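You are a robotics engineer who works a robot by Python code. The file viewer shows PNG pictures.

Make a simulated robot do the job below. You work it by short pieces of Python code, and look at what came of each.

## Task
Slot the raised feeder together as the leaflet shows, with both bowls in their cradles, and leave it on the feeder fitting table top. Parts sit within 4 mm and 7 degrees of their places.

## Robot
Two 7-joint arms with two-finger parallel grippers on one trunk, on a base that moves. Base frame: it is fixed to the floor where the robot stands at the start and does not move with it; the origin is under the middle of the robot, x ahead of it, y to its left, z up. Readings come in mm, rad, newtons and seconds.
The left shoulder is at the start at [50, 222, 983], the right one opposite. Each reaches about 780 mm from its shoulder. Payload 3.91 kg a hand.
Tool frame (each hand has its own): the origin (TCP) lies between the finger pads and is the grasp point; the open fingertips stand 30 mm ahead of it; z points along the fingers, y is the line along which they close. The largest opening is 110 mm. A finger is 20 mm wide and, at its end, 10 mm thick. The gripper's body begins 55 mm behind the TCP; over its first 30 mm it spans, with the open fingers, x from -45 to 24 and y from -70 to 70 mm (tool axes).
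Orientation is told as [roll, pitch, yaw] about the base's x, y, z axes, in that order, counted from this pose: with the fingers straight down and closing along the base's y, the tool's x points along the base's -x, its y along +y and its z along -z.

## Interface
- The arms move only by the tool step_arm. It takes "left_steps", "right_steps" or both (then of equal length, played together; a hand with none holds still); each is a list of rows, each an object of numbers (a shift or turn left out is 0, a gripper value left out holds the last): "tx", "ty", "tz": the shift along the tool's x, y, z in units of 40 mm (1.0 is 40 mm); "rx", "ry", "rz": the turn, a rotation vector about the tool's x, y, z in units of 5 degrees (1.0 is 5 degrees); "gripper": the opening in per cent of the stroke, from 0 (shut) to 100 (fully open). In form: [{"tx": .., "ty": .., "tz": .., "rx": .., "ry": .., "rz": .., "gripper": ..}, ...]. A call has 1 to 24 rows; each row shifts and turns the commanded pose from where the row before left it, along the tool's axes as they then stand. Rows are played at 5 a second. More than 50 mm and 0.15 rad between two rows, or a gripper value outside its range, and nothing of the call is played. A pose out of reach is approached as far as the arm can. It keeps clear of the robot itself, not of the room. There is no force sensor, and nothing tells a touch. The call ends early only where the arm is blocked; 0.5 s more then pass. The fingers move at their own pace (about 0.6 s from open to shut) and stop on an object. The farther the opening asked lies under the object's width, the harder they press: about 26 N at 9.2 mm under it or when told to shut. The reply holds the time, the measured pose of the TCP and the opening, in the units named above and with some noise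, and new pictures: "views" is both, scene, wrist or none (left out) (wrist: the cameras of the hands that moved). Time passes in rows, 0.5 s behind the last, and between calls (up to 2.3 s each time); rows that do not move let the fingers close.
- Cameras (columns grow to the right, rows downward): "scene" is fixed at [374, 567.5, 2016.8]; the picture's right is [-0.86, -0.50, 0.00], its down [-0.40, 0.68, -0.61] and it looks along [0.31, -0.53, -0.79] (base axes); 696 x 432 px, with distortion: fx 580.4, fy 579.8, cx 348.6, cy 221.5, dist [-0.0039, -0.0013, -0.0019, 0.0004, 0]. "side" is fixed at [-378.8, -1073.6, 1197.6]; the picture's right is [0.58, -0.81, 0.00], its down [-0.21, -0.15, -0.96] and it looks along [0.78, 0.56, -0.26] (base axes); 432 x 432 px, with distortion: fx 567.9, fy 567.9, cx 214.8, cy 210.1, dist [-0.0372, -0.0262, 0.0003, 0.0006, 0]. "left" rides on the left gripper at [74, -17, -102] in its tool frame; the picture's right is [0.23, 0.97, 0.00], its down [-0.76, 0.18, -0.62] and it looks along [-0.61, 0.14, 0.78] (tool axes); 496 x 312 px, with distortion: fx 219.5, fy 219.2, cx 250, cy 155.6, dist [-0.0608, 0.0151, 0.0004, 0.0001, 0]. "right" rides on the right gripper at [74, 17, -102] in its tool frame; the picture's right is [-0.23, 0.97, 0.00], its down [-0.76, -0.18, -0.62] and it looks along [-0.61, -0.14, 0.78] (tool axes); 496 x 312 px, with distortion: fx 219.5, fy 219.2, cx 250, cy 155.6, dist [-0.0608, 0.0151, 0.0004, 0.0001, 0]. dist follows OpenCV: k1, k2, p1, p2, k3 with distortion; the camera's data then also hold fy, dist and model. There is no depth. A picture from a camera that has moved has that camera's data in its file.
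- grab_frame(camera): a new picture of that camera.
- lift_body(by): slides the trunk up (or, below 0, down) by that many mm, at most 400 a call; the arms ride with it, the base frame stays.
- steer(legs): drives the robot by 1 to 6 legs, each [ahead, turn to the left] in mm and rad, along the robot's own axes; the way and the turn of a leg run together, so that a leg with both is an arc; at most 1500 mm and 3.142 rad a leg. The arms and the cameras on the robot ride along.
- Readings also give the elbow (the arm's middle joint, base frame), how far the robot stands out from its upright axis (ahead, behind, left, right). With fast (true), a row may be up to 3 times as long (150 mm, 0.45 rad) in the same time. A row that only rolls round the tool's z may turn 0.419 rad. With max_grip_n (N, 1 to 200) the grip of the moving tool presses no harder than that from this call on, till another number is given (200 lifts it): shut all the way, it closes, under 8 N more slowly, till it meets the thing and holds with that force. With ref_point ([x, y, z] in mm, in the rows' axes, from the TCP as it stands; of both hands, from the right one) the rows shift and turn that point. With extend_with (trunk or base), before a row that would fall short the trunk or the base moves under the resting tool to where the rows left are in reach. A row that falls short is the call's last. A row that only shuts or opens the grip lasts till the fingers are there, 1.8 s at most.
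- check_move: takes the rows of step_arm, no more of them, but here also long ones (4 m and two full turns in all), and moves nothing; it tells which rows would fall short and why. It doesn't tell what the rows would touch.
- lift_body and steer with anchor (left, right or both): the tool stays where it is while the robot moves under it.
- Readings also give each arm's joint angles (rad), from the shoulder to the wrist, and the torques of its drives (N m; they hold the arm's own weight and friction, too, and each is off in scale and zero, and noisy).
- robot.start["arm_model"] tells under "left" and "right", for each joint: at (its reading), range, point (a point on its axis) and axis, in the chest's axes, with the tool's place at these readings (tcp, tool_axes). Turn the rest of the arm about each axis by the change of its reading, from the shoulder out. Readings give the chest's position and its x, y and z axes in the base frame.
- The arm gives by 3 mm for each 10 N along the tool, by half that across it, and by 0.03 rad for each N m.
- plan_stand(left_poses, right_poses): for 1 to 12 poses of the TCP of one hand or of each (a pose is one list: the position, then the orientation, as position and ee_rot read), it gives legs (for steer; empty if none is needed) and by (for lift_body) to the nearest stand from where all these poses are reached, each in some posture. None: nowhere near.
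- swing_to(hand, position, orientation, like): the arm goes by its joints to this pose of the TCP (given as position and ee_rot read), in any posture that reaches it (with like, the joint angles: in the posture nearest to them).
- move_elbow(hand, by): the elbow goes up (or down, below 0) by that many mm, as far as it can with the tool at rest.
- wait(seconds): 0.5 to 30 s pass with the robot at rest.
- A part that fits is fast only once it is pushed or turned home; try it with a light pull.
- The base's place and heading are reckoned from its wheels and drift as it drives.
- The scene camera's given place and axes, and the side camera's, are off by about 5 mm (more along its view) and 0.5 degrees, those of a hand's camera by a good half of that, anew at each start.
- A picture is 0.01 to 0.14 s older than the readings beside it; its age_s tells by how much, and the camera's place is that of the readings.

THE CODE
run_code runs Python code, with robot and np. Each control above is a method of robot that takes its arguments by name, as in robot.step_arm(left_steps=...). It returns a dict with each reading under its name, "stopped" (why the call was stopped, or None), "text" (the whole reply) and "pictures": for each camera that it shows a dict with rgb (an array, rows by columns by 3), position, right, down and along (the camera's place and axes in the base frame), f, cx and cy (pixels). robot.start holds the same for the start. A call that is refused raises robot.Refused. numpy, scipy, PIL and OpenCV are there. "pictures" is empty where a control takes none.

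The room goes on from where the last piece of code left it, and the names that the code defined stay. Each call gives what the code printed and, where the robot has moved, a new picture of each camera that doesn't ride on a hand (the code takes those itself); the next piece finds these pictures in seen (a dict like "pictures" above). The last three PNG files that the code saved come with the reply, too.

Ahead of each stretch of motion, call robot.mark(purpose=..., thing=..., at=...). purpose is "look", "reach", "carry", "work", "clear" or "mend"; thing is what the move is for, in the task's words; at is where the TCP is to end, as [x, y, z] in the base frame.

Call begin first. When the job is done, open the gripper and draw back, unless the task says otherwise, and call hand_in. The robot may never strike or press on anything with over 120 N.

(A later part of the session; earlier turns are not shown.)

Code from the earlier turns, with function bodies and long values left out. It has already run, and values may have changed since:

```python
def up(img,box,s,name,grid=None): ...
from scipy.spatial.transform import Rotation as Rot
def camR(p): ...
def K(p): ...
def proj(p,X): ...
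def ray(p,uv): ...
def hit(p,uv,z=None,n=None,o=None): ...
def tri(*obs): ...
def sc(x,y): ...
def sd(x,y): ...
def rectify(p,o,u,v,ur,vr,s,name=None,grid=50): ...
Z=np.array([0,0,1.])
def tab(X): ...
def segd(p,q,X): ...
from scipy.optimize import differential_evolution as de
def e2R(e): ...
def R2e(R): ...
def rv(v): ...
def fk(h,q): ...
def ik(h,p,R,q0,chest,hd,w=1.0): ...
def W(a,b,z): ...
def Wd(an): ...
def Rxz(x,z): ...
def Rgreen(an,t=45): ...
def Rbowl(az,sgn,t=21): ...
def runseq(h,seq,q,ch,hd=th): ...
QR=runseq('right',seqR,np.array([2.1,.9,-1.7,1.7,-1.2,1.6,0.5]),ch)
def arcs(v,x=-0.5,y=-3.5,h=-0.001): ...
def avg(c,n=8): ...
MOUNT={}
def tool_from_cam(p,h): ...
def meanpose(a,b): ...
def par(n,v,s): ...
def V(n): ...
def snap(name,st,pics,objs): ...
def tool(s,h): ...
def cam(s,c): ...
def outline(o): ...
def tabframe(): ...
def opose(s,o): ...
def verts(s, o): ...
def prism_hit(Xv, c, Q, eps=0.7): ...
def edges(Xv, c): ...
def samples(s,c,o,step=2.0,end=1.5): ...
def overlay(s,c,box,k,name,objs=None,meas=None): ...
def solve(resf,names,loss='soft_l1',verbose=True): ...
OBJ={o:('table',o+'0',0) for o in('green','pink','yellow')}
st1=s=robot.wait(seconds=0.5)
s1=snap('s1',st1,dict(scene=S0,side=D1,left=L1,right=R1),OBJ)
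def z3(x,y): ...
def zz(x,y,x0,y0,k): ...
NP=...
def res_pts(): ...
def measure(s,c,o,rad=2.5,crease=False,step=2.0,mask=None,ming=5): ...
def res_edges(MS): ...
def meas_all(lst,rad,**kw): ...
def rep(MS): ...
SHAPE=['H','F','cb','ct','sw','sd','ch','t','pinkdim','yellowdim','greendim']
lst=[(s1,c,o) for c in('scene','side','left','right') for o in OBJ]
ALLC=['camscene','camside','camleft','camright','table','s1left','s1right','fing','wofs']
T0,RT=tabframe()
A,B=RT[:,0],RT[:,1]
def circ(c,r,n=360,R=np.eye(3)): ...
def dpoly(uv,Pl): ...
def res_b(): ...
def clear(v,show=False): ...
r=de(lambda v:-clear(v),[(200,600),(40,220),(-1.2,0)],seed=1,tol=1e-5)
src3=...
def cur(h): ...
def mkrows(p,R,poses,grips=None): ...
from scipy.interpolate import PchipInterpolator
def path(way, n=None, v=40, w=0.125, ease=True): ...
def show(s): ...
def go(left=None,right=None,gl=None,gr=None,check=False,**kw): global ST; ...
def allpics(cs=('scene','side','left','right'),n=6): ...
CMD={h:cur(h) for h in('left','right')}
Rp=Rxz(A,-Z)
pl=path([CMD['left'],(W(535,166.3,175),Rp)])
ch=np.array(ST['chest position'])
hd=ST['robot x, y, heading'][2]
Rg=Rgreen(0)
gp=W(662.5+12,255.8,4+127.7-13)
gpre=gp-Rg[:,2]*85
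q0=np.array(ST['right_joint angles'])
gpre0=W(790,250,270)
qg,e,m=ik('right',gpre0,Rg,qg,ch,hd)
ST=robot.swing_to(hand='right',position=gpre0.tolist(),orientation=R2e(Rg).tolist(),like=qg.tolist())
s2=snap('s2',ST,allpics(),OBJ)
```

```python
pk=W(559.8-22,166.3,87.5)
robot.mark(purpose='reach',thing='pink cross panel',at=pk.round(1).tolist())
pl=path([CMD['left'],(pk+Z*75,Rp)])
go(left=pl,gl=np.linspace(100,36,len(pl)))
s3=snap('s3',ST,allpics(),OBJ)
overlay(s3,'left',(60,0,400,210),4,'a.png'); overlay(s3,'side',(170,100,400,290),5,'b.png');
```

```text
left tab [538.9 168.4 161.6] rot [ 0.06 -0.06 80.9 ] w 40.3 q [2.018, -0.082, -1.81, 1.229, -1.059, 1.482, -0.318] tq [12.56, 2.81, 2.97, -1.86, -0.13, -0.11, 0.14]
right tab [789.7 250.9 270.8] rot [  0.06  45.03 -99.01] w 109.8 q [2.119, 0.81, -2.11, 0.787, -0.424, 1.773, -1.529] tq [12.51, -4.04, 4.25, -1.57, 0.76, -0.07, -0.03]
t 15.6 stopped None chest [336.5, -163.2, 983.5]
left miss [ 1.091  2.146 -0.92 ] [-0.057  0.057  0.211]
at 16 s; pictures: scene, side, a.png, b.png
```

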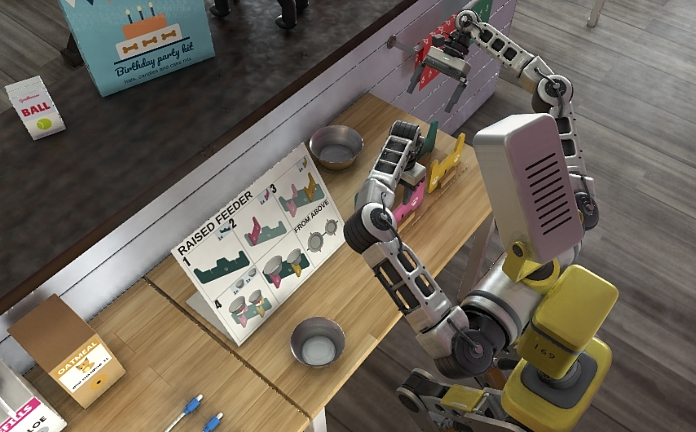

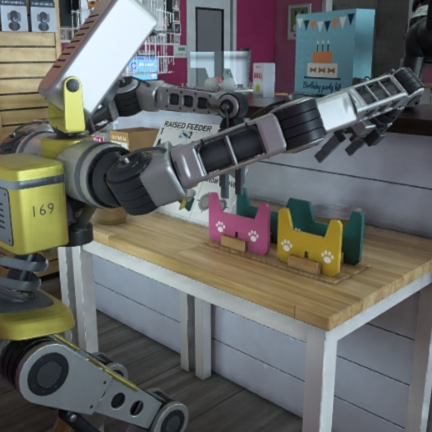

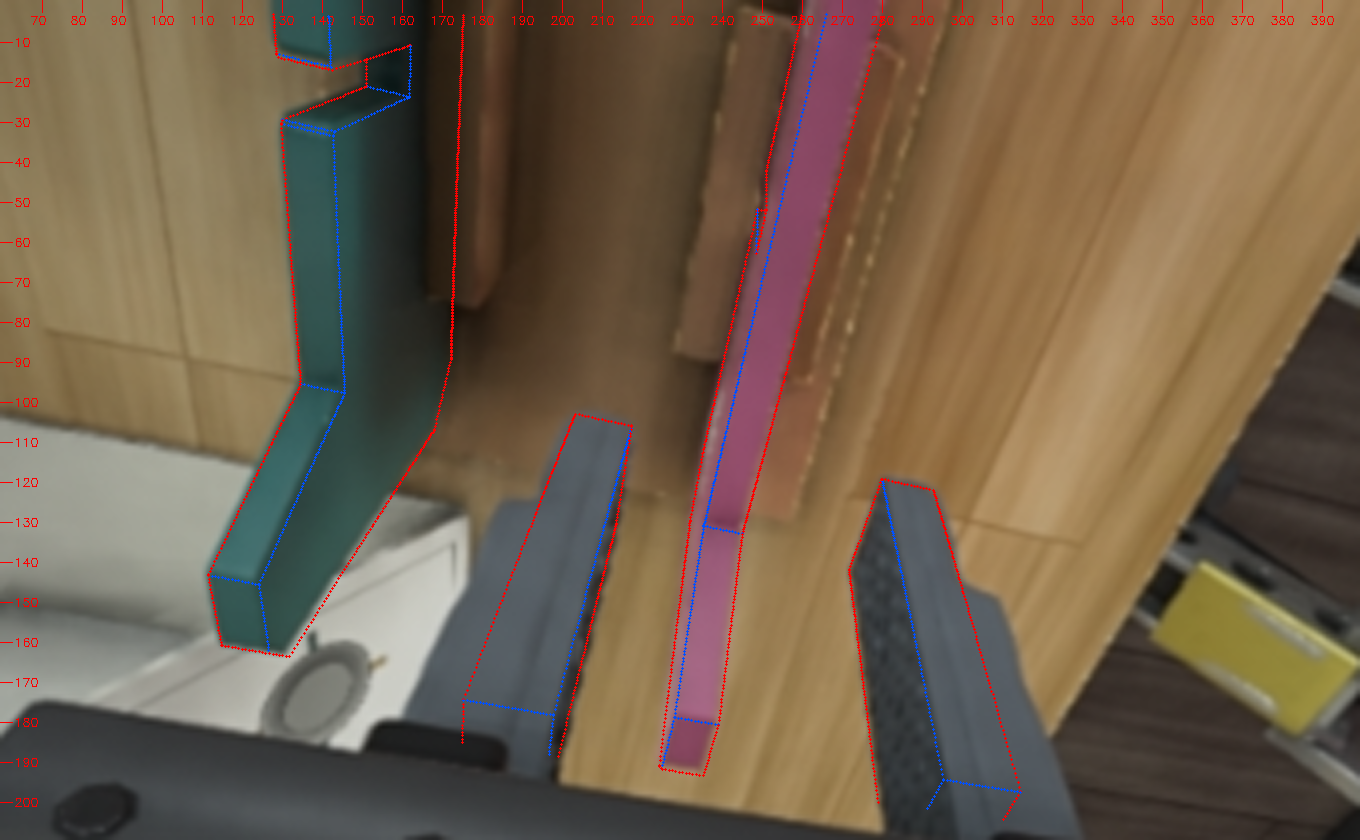

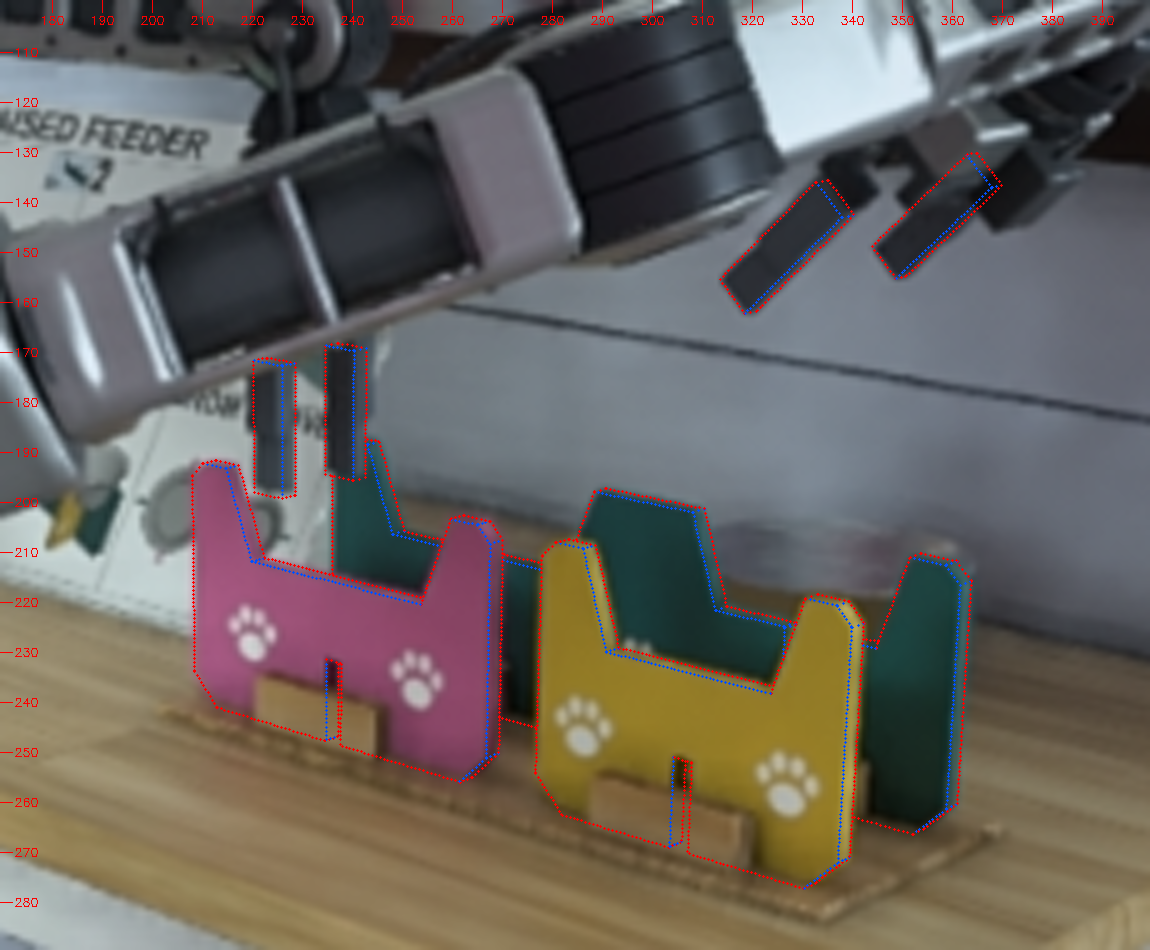

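```python
def fmeas(s,c,o,rad=1.5):
    m=measure(s,c,o,rad=rad,crease=True,step=2)
    if m is None: return None
    # keep edges of the pad (inner face) in hand cameras, all tip edges in fixed ones
    inner=(np.arange(4) if o[3]=='+' else np.arange(4,8)); Xv=verts(s,o); tp,R=tool(s,o[4:])
    Q=(Xv[m['I']]+(Xv[m['J']]-Xv[m['I']])*m['Fr'][:,None]-tp)@R
    if c in MOUNT:
        E={(i,j):sil for i,j,sil in edges(Xv,cam(s,c)['position'])}
        k=np.isin(m['I'],inner)&np.isin(m['J'],inner)&(Q[:,2]>-10)&np.array([E[i,j] for i,j in zip(m['I'],m['J'])])
        k|=(Q[:,2]>V('fing')[1]-.1)&(Q[:,0]>8)&(abs(Q[:,1])<s['w'][o[4:]]/2+5)&(s['w'][o[4:]]>20)
    else:
        E={(i,j):sil for i,j,sil in edges(Xv,cam(s,c)['position'])}
        k=(Q[:,2]>8)&np.array([E[i,j] for i,j in zip(m['I'],m['J'])])
    if not k.any(): return None
    for key in('I','J','Fr','n','uv'): m[key]=m[key][k]
    return m
def ribmask(s,c,o,m):
    Xv=verts(s,o); Q=Xv[m['I']]+(Xv[m['J']]-Xv[m['I']])*m['Fr'][:,None]; p,R=opose(s,o); q=(Q-p)@R
    cs=[0] if o!='green' else V('greendim')[1:]
    k=~((q[:,2]<30)&(np.min([abs(q[:,0]-x) for x in cs],0)<60))
    for key in('I','J','Fr','n','uv'): m[key]=m[key][k]
    return m
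LST=lst+[(s2,'right',o) for o in OBJ]+[(s3,'left',o) for o in('green','pink')]+[(s3,'right','green'),(s3,'right','yellow')]
FL=[(s,h,'fin'+g+h) for s,h in((s1,'left'),(s1,'right'),(s3,'left')) for g in'+-']+[(s,'side','fin'+g+h) for s,h in((s1,'right'),(s2,'right'),(s3,'left')) for g in'+-']+[(s2,'scene','fin'+g+'right') for g in'+-']
FO=[]
TL=['s1left','s1right','s2right','s3left','s3right']
for it in range(2):
    MS=[ribmask(m['s'],m['c'],m['o'],m) for m in meas_all(LST,1.5)]; MS=[m for m in MS if len(m['I'])]+[m for m in(fmeas(*a) for a in FL) if m]
    r=solve(lambda:np.r_[res_edges(MS)*.7,res_pts()],ALLC[:5]+TL+['fing','wofs']+list(NP)+SHAPE+[o+'0' for o in OBJ],verbose=False)
for k in ALLC[:5]+TL+['fing','wofs']+SHAPE+[o+'0' for o in OBJ]+['rFL','lBR','lBL']: print(k,V(k))
rep(MS)
T0,RT=tabframe(); A,B=RT[:,0],RT[:,1]
p,R=opose(s3,'pink'); tp,Rt=tool(s3,'left'); print('pink in left tool',Rt.T@(p-tp),Rt.T@R)
up(s3['pics']['left']['rgb'],(115,0,185,50),14,'a.png',10);
```

```text
camscene [ 4.137  1.261 -3.436 -0.001 -0.001 -0.007]
camside [ 3.89  -3.972  3.952  0.005 -0.    -0.003]
camleft [ 0.17   2.524  4.529  0.002 -0.005 -0.002]
camright [-0.952 -0.049 -3.405  0.003 -0.002 -0.002]
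table [666.697 232.824 739.785  -0.161]
s1left [-0.779 -0.256 -0.094 -0.001 -0.    -0.   ]
s1right [ 0.672  0.346 -0.334 -0.     0.     0.001]
s2right [ 0.107  0.01  -0.168 -0.     0.    -0.001]
s3left [-0.169  0.114  0.436  0.    -0.    -0.   ]
s3right [ 0.064 -0.178  0.122  0.     0.    -0.001]
fing [ 9.637 29.856]
wofs 0.39899074905236753
H 125.33240443108484
F 80.47318059753214
cb 14.074264389792978
ct 7.397011028888765
sw 4.992627785762534
sd 40.26593961053509
ch 0.6990136011642083
t 9.121385696877637
pinkdim [97.537 56.207 73.969]
yellowdim [81.832 43.852 58.419]
greendim [186.797 -87.835 102.346]
green0 [662.918 255.25    5.473  -0.002   0.     -0.004]
pink0 [560.337 165.8     6.234  -0.005   0.     -0.003]
yellow0 [770.029 165.268   6.226  -0.002   0.     -0.002]
rFL [460.83  136.91    4.689]
lBR [440.112 244.968   3.602]
lBL [ 18.323 244.27    4.863]
s1 scene green 103 med abs 0.12 | s1 scene pink 67 med abs 0.13 | s1 scene yellow 53 med abs 0.10 | s1 side green 96 med abs 0.13 | s1 side pink 89 med abs 0.18 | s1 side yellow 96 med abs 0.14 | s1 left green 141 med abs 0.15 | s1 left pink 34 med abs 0.31 | s1 right green 166 med abs 0.12 | s1 right pink 126 med abs 0.14 | s1 right yellow 82 med abs 0.12 | s2 right green 131 med abs 0.14 | s2 right pink 80 med abs 0.13 | s2 right yellow 66 med abs 0.16 | s3 left green 154 med abs 0.10 | s3 left pink 154 med abs 0.18 | s3 right green 131 med abs 0.16 | s3 right yellow 66 med abs 0.10 | s1 left fin+left 38 med abs 0.14 | s1 left fin-left 41 med abs 0.15 | s1 right fin+right 38 med abs 0.11 | s1 right fin-right 37 med abs 0.11 | s3 left fin+left 37 med abs 0.13 | s3 left fin-left 38 med abs 0.21 | s1 side fin+right 13 med abs 0.16 | s1 side fin-right 13 med abs 0.25 | s2 side fin+right 11 med abs 0.27 | s2 side fin-right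 11 med abs 0.14 | s3 side fin+left 10 med abs 0.14 | s3 side fin-left 9 med abs 0.25 | s2 scene fin+right 8 med abs 0.28 | s2 scene fin-right 9 med abs 0.15 | 
pink in left tool [ 21.748   1.479 155.218] [[ 1.     0.004 -0.001]
 [ 0.004 -1.    -0.005]
 [-0.001  0.005 -1.   ]]
at 16 s; pictures: a.png
```

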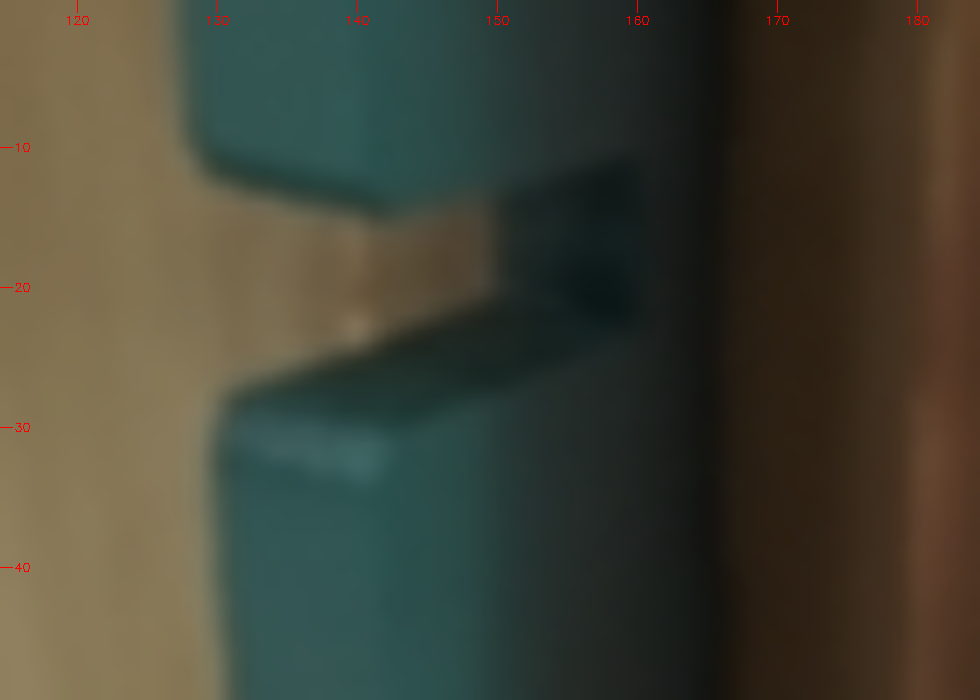

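```python
par('ch',2.0,.5)
def sync():
    for h in('left','right'): CMD[h]=cur(h)
def relgoal(s,h,goal):
    # turn a goal in the fitted world into the frame of the readings
    tp,Rt=tool(s,h); p,R=cur(h); return p+(goal[0]-tp), goal[1]@Rt.T@R
sync()
p,R=opose(s3,'pink'); Rp=Rxz(R[:,0],-Z)
goal=relgoal(s3,'left',(p+R@[-22,0,V('F')],Rp))
pl=path([CMD['left'],goal],n=5)
go(left=pl+[pl[-1]]*1,gl=[36]*5+[0])
s4=snap('s4',ST,allpics(),OBJ)
overlay(s4,'left',(100,0,400,210),4,'a.png');
```

```text
left tab [538.  166.6  86.8] rot [-0.11 -0.06 80.56] w 8.6 q [1.92, -0.086, -1.911, 1.302, -1.126, 1.332, -0.283] tq [12.11, 1.38, 2.82, -1.53, -0.2, -0.1, -0.01]
right tab [790.3 250.  270.4] rot [  0.06  45.03 -99.01] w 109.8 q [2.119, 0.81, -2.11, 0.787, -0.424, 1.773, -1.529] tq [12.39, -3.91, 4.2, -1.48, 0.75, -0.06, 0.02]
t 17.7 stopped None chest [336.4, -163.2, 983.5]
left miss [-0.954 -0.548  0.47 ] [ 0.171  0.062 -0.094]
at 18 s; pictures: scene, side, a.png
```

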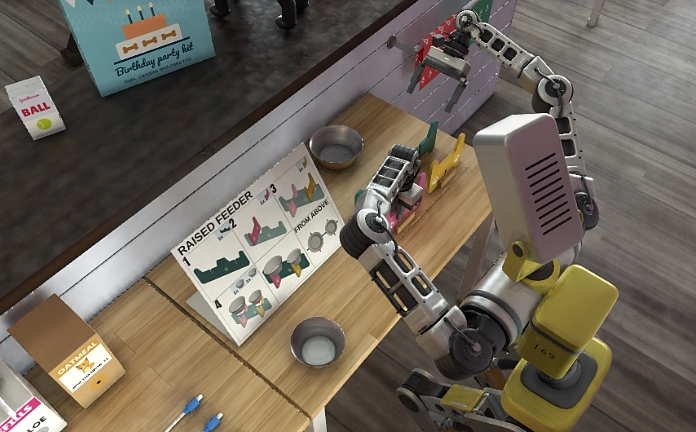

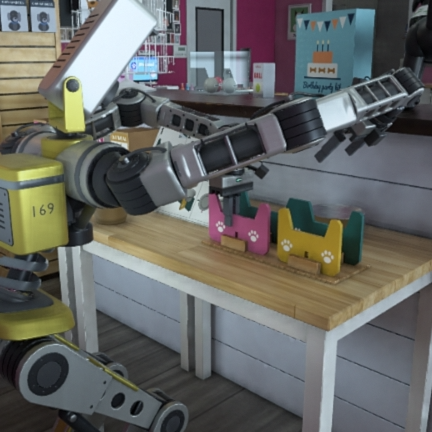

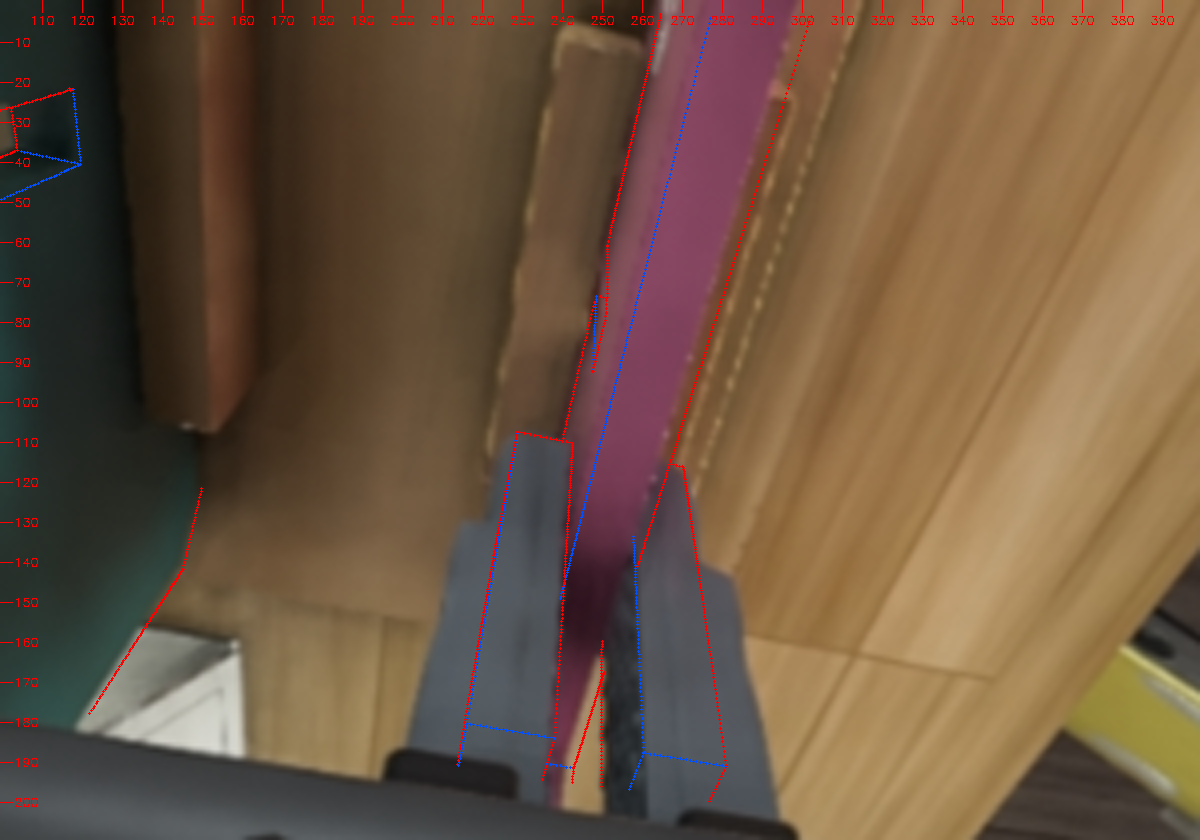

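```python
ANG=-17.6; GC=np.array([318.3,116.8])
gc=W(*GC,0); g=Wd(ANG); n=Wd(ANG+90); ps=gc+V('greendim')[1]*g; ys=gc+V('greendim')[2]*g
sync()
p0,R0_=CMD['left']; Rpi=Rxz(n,-Z); wait_p=ps-22*n+Z*(178+80.5)
robot.mark(purpose='carry',thing='pink cross panel',at=wait_p.round(1).tolist())
pl=path([(p0,R0_),(p0+Z*22,R0_),(p0+Z*48,R0_),(W(440,140,205),Rxz(Wd(18),-Z)),(wait_p,Rpi)],v=36)
Rg=Rgreen(0); gp=W(673,255.2,119); gpre=gp-Rg[:,2]*62
pr=path([CMD['right'],(gpre,Rg)]); pr=[CMD['right']]*(len(pl)-len(pr))+pr
print(len(pl),len(pr))
gr=[100]*(len(pl)-6)+list(np.linspace(90,36,6))
go(left=pl,right=pr,check=True)
go(left=pl,right=pr,gr=gr)
RH=np.diag([1.,-1,-1])
par('pinkH',[22,0,80.5,0,0,0],np.array([3,.5,3,.005,.03,.005]))
OBJ5=dict(OBJ); OBJ5['pink']=('left','pinkH',RH)
s5=snap('s5',ST,allpics(),OBJ5)
overlay(s5,'left',(100,0,400,210),4,'a.png'); overlay(s5,'right',(100,0,400,210),4,'b.png');
```

```text
15 15
every row is in reach
left tab [229.6 122.  257.8] rot [  0.52   0.06 153.09] w 8.6 q [2.498, 0.841, -2.058, 1.836, -0.946, 1.663, 0.585] tq [9.14, -3.42, 3.55, -2.77, -0.15, 0.0, 0.04]
right tab [716.9 254.7 163.2] rot [ -0.06  44.92 -99.47] w 39.9 q [2.005, 0.874, -2.14, 1.189, -0.445, 1.36, -1.499] tq [12.61, -2.89, 5.64, -1.8, 0.77, -0.02, 0.02]
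t 21.2 stopped None chest [336.5, -163.3, 984.1]
left miss [ 1.643 -0.396 -0.685] [-0.102 -0.509 -0.102]
right miss [ 0.083 -0.549  0.375] [-0.041 -0.08  -0.221]
at 21 s; pictures: scene, side, a.png, b.png
```

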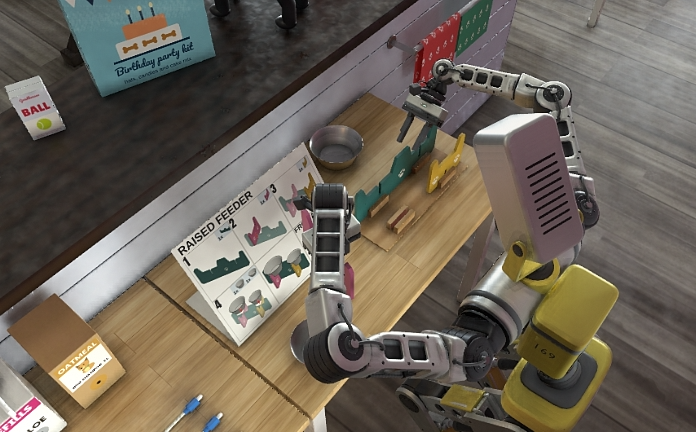

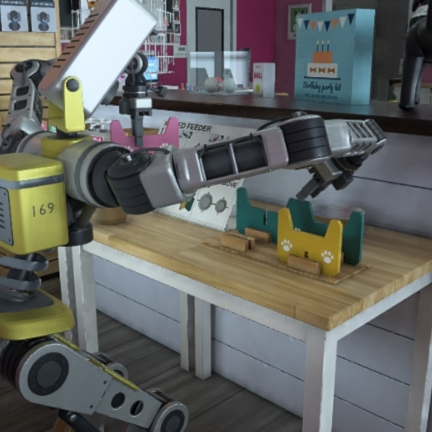

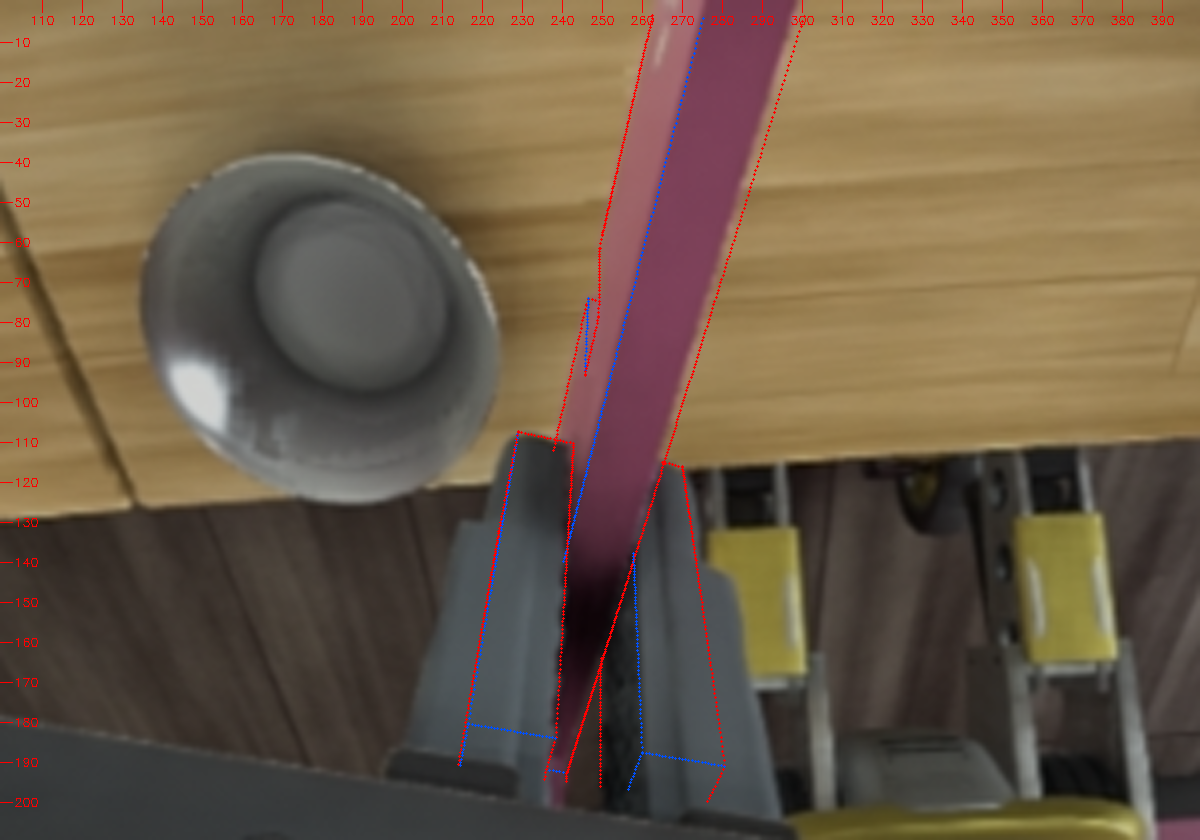

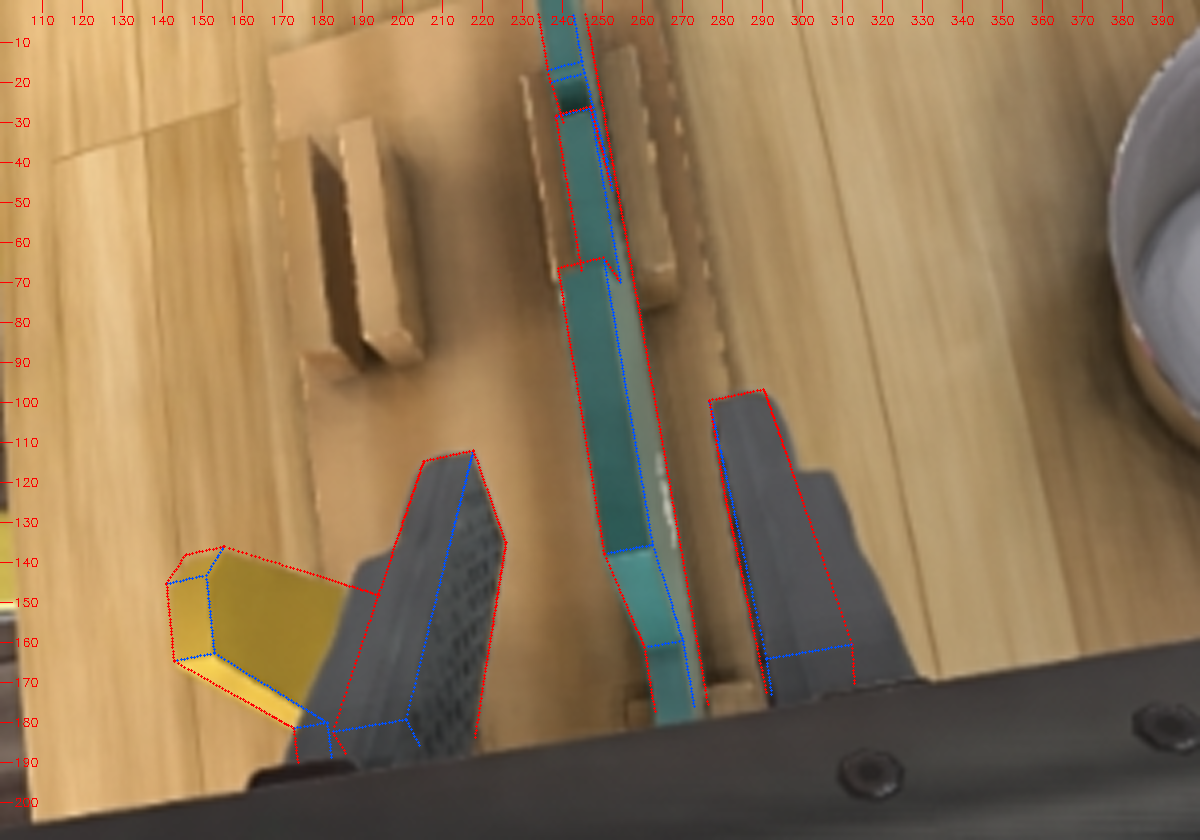

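```python
LST+=[(s5,'right','green'),(s5,'right','yellow')]; FL+=[(s5,'right','fin'+g_+'right') for g_ in'+-']+[(s5,'side','fin'+g_+'right') for g_ in'+-']; TL+=['s5right']
for it in range(2):
    MS=[ribmask(m['s'],m['c'],m['o'],m) for m in meas_all(LST,1.5)]; MS=[m for m in MS if len(m['I'])]+[m for m in(fmeas(*a) for a in FL) if m]
    r=solve(lambda:np.r_[res_edges(MS)*.7,res_pts()],ALLC[:5]+TL+['fing','wofs']+list(NP)+SHAPE+[o+'0' for o in OBJ],verbose=False)
for k in ALLC[:5]+['s5right','fing','wofs']+SHAPE+[o+'0' for o in OBJ]: print(k,V(k))
T0,RT=tabframe(); A,B=RT[:,0],RT[:,1]
p,R=opose(s5,'green'); tp,Rt=tool(s5,'right'); print('green in right tool',Rt.T@(p-tp),Rt.T@R)
Rg=Rxz(-R[:,0],-R[:,0]-Z); goal=relgoal(s5,'right',(p+R@[10,0,V('H')-12],Rg)); print(tab(goal[0]))
sync()
robot.mark(purpose='reach',thing='green spine panel',at=goal[0].round(1).tolist())
pr=path([CMD['right'],goal],n=5)
go(right=pr+[pr[-1]],gr=[36]*5+[0])
s6=snap('s6',ST,allpics(),OBJ5)
overlay(s6,'right',(100,0,400,210),4,'b.png');
```

```text
camscene [ 3.943  1.441 -4.177 -0.002 -0.001 -0.008]
camside [ 3.953 -3.204  4.033  0.006  0.001 -0.004]
camleft [ 0.19   2.488  4.639  0.001 -0.005 -0.002]
camright [-0.867  0.148 -3.168  0.003 -0.003 -0.002]
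table [666.937 232.765 740.061  -0.161]
s5right [ 0.108  0.65   0.312 -0.    -0.001  0.   ]
fing [ 9.613 30.011]
wofs 0.40293472739646985
H 124.41506515367969
F 79.7994744630429
cb 13.360374549633335
ct 7.564693003437194
sw 4.907451009240549
sd 39.75935483643037
ch 1.9367853200981753
t 9.028593738707377
pinkdim [97.561 56.222 74.059]
yellowdim [81.751 44.065 58.309]
greendim [186.801 -87.787 102.336]
green0 [662.953 254.991   6.052  -0.004  -0.     -0.004]
pink0 [560.413 165.776   6.761  -0.005  -0.     -0.003]
yellow0 [770.006 165.186   6.539  -0.003   0.     -0.001]
green in right tool [-73.926   0.791 148.803] [[-0.708 -0.004  0.707]
 [-0.002  1.     0.004]
 [-0.707  0.002 -0.708]]
[673.979 256.033 117.821]
left tab [229.7 121.8 257.6] rot [  0.52   0.06 152.98] w 8.6 q [2.498, 0.841, -2.058, 1.836, -0.946, 1.663, 0.583] tq [8.76, -4.29, 3.44, -3.15, -0.16, -0.02, 0.08]
right tab [673.9 256.7 115.6] rot [ -0.17  44.92 -99.64] w 8.9 q [1.916, 0.845, -2.128, 1.29, -0.463, 1.187, -1.482] tq [12.67, -2.27, 6.44, -1.69, 0.77, -0.14, -0.04]
t 22.9 stopped None chest [336.5, -163.2, 984.1]
right miss [-0.05   0.683 -2.182] [-0.077 -0.04   0.019]
at 23 s; pictures: scene, side, b.png
```

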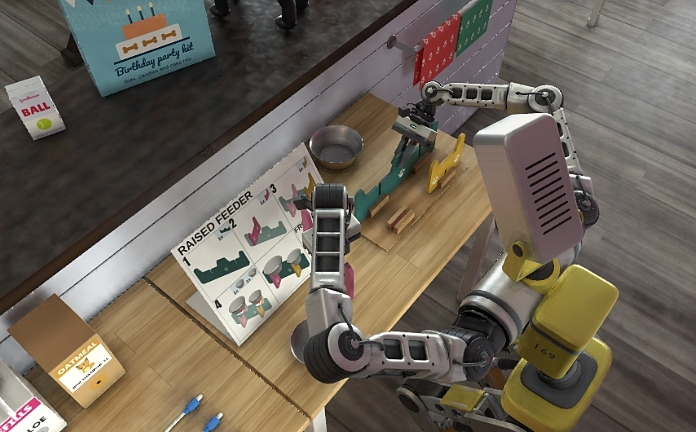

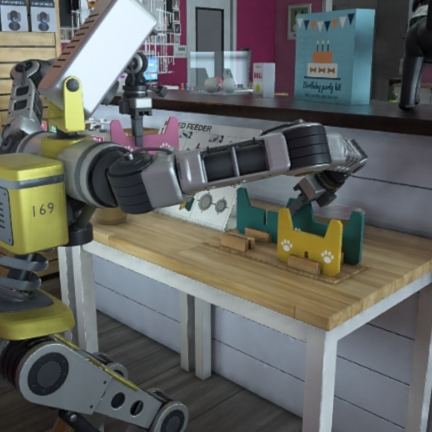

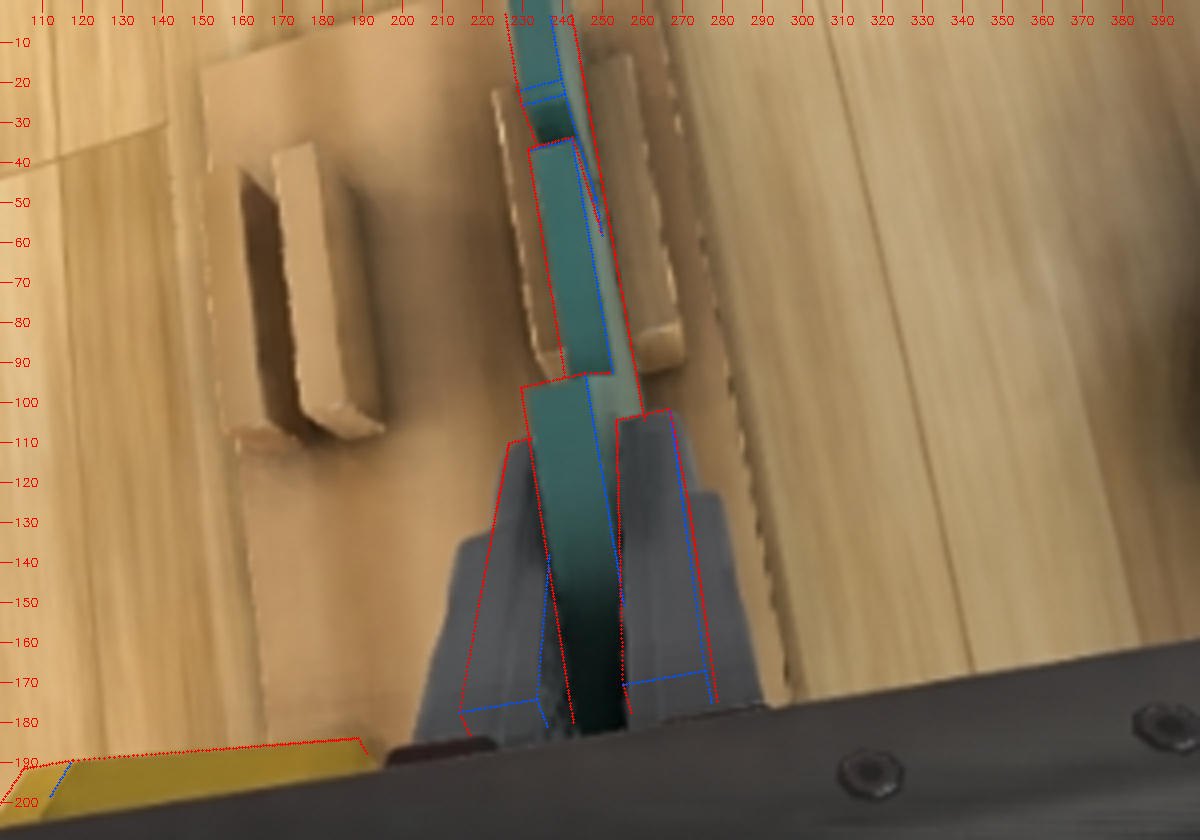

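```python
p,R=opose(s6,'green'); tp,Rt=tool(s6,'right'); GH=Rt.T@R; go_=Rt.T@(p-tp); print(go_,GH)
GHn=np.array([[-1,0,1],[0,np.sqrt(2),0],[-1,0,-1]])/np.sqrt(2)
par('greenH',np.r_[go_[0],0,go_[2],0,Rot.from_matrix(GHn.T@GH).as_rotvec()[1],0],np.array([2,.7,2,.006,.02,.006]))
OBJ7=dict(OBJ5); OBJ7['green']=('right','greenH',GHn)
def toolfor(key,Rn,p,R):
    d=V(key); Rt=R@(Rn@rv(d[3:])).T; return p-Rt@d[:3],Rt
def gpose(a,b,z,an): return toolfor('greenH',GHn,W(a,b,z),RT@rv([0,0,np.radians(an)]))
sync(); p0,R0_=CMD['right']
way=[(p0,R0_),(p0+Z*20,R0_),(p0+Z*42,R0_),gpose(600,222,50,1),gpose(480,198,48,-2),gpose(440,138,40,-10),gpose(385,124,25,-15),gpose(GC[0],GC[1],12,ANG)]
pr=path(way,v=30); print(len(pr))
for p,R in pr:
    d=V('greenH'); Rr=R@GHn@rv(d[3:]); c=p+R@d[:3]; print(tab(c-187*Rr[:,0]).round(),tab(c+187*Rr[:,0]).round())
go(right=pr,check=True)
```

```text
[-69.906  -0.528  86.603] [[-0.709 -0.001  0.705]
 [ 0.001  1.     0.002]
 [-0.705  0.002 -0.709]]
17
[475. 257.  19.] [849. 256.  19.]
[475. 257.  47.] [849. 256.  47.]
[460. 246.  49.] [834. 247.  49.]
[429. 225.  50.] [803. 231.  50.]
[401. 216.  50.] [775. 222.  50.]
[372. 211.  50.] [746. 215.  50.]
[342. 208.  49.] [716. 208.  49.]
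[315. 206.  49.] [689. 200.  49.]
[291. 204.  48.] [665. 190.  48.]
[276. 191.  46.] [649. 160.  46.]
[265. 174.  42.] [635. 120.  42.]
[246. 171.  37.] [613.  98.  37.]
[221. 172.  30.] [585.  83.  30.]
[196. 173.  23.] [556.  73.  23.]
[170. 173.  17.] [528.  65.  17.]
[150. 173.  14.] [506.  61.  14.]
[140. 173.  12.] [497.  60.  12.]
every row is in reach
at 23 s; pictures: scene, side
```

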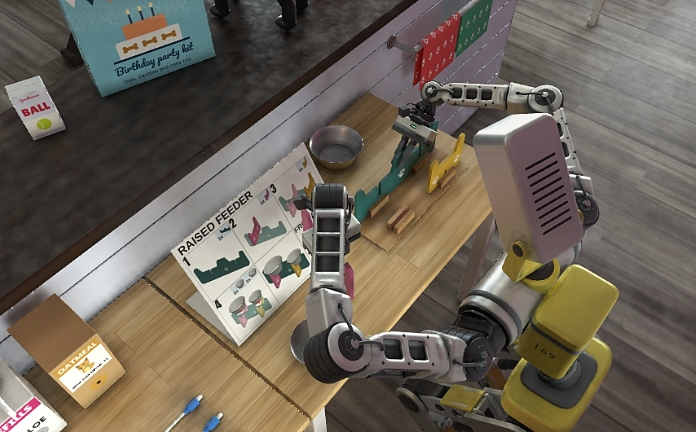

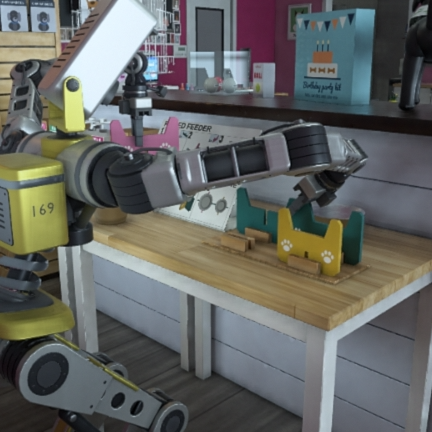

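```python
robot.mark(purpose='carry',thing='green spine panel',at=gpose(GC[0],GC[1],0,ANG)[0].round(1).tolist())
go(right=[(p0+Z*z,R0_) for z in(6,20,36,45)])
s7=snap('s7',ST,allpics(),OBJ7)
for rad in(3,2,1.5):
    MS=meas_all([(s7,c,'green') for c in('right','scene','side')],rad)
    solve(lambda:res_edges(MS),['greenH','s7right'],verbose=rad==1.5)
rep(MS)
p,R=opose(s7,'green'); print(tab(p),np.degrees(Rot.from_matrix(RT.T@R).as_rotvec()))
overlay(s7,'scene',(320,80,480,240),6,'a.png');overlay(s7,'side',(200,130,400,290),5,'b.png');
```

```text
left tab [229.7 121.9 257.5] rot [  0.52   0.06 152.98] w 8.6 q [2.498, 0.841, -2.058, 1.836, -0.946, 1.663, 0.585] tq [8.54, -4.06, 3.3, -2.56, -0.19, -0.03, 0.0]
right tab [674.8 256.2 161.6] rot [ -0.06  44.92 -99.64] w 8.9 q [2.009, 0.836, -2.128, 1.276, -0.45, 1.257, -1.421] tq [13.77, -2.71, 7.0, -2.08, 1.01, -0.19, 0.01]
t 24.1 stopped None chest [337.4, -164.5, 983.9]
right miss [ 0.902 -0.563  1.   ] [ 0.081 -0.001 -0.081]
greenH [-70.483  -0.319  86.964  -0.003   0.002  -0.003] +- [0.216 0.157 0.64  0.001 0.002 0.001]
s7right [ 0.21   0.551  0.454  0.001 -0.001  0.001] +- [0.208 0.325 0.56  0.001 0.001 0.001]
s7 right green 166 med abs 0.23 | s7 scene green 140 med abs 0.26 | s7 side green 161 med abs 0.20 | 
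[662.408 255.726  51.292] [-0.18   0.03  -0.484]
at 24 s; pictures: scene, side, a.png, b.png
```

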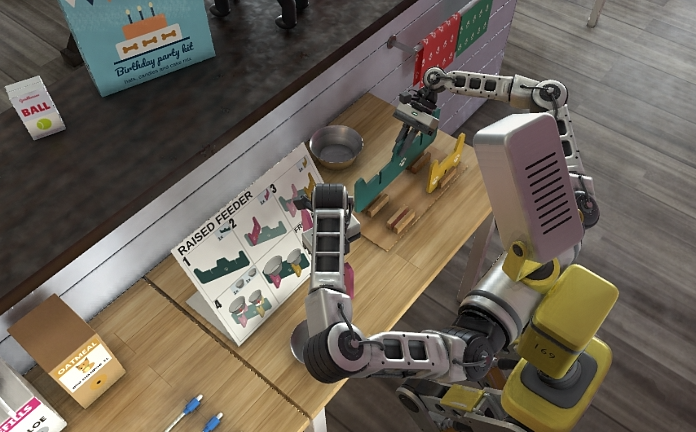

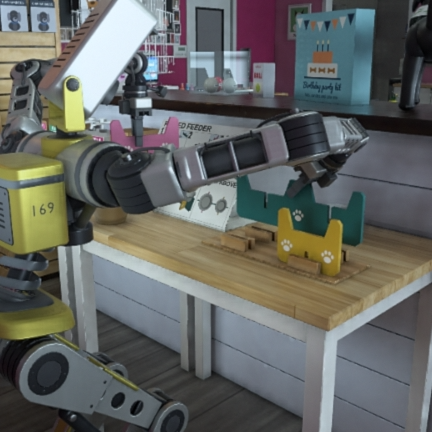

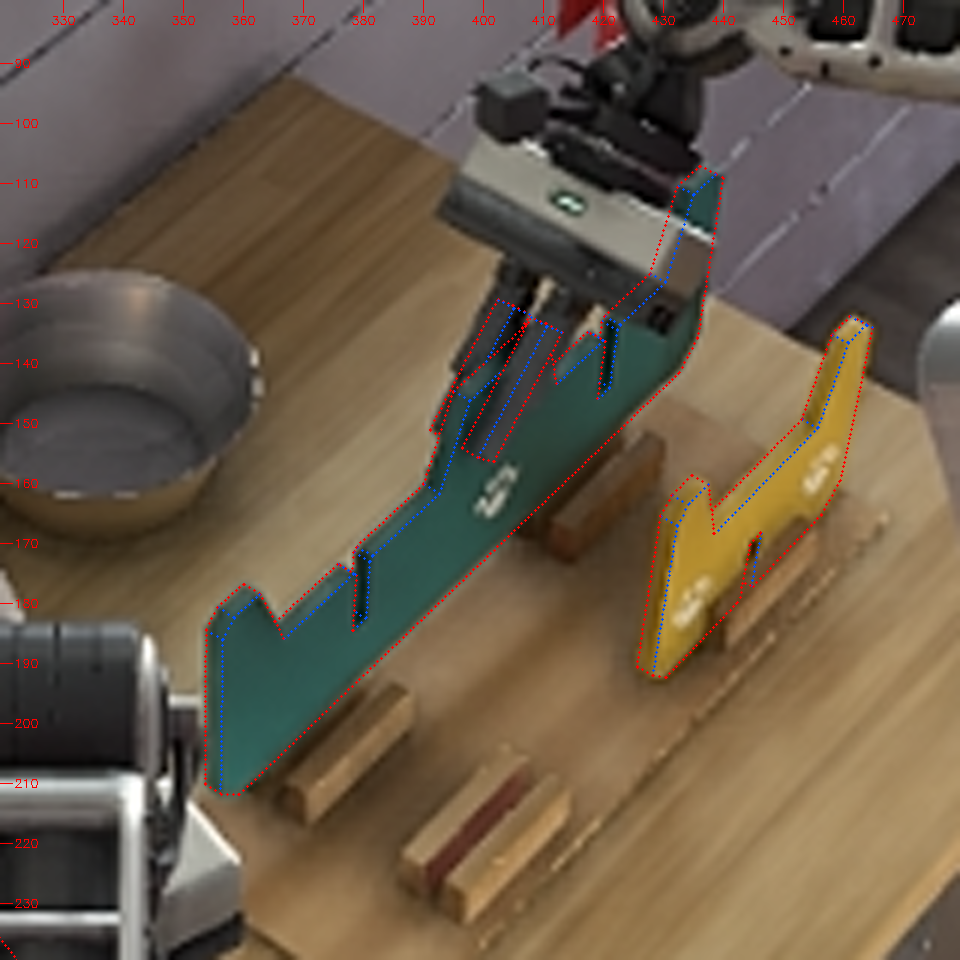

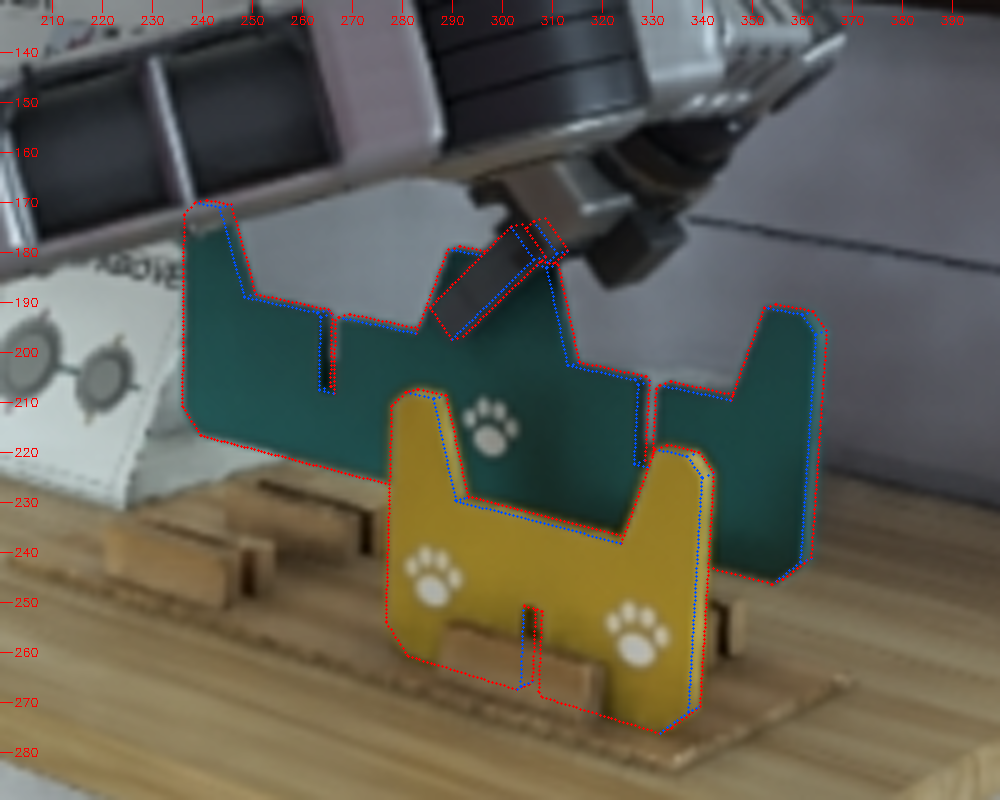

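```python
sync()
way=[CMD['right'],gpose(600,222,51,1),gpose(480,198,48,-2),gpose(440,138,40,-10),gpose(385,124,25,-15),gpose(GC[0],GC[1],10,ANG)]
pr=path(way,v=32); print(len(pr))
go(right=pr)
s8=snap('s8',ST,allpics(),OBJ7)
overlay(s8,'left',(100,0,400,210),4,'a.png'); overlay(s8,'right',(100,0,400,210),4,'b.png'); overlay(s8,'side',(80,90,280,270),5,'c.png');
```

```text
15
left tab [229.7 121.9 257.6] rot [  0.52   0.06 152.98] w 8.6 q [2.498, 0.841, -2.058, 1.836, -0.946, 1.663, 0.585] tq [8.82, -3.53, 3.36, -2.59, -0.18, -0.05, 0.11]
right tab [327.3 113.3 122.2] rot [  -0.17   44.86 -116.71] w 8.9 q [2.389, -0.01, -2.318, 1.963, -0.377, -0.007, -0.403] tq [10.83, 5.14, 4.04, -3.47, -0.01, -0.91, 0.01]
t 27.6 stopped None chest [337.4, -164.4, 983.9]
right miss [-1.847 -0.059  0.882] [-0.288  0.077  0.06 ]
at 28 s; pictures: scene, side, a.png, b.png, c.png
```

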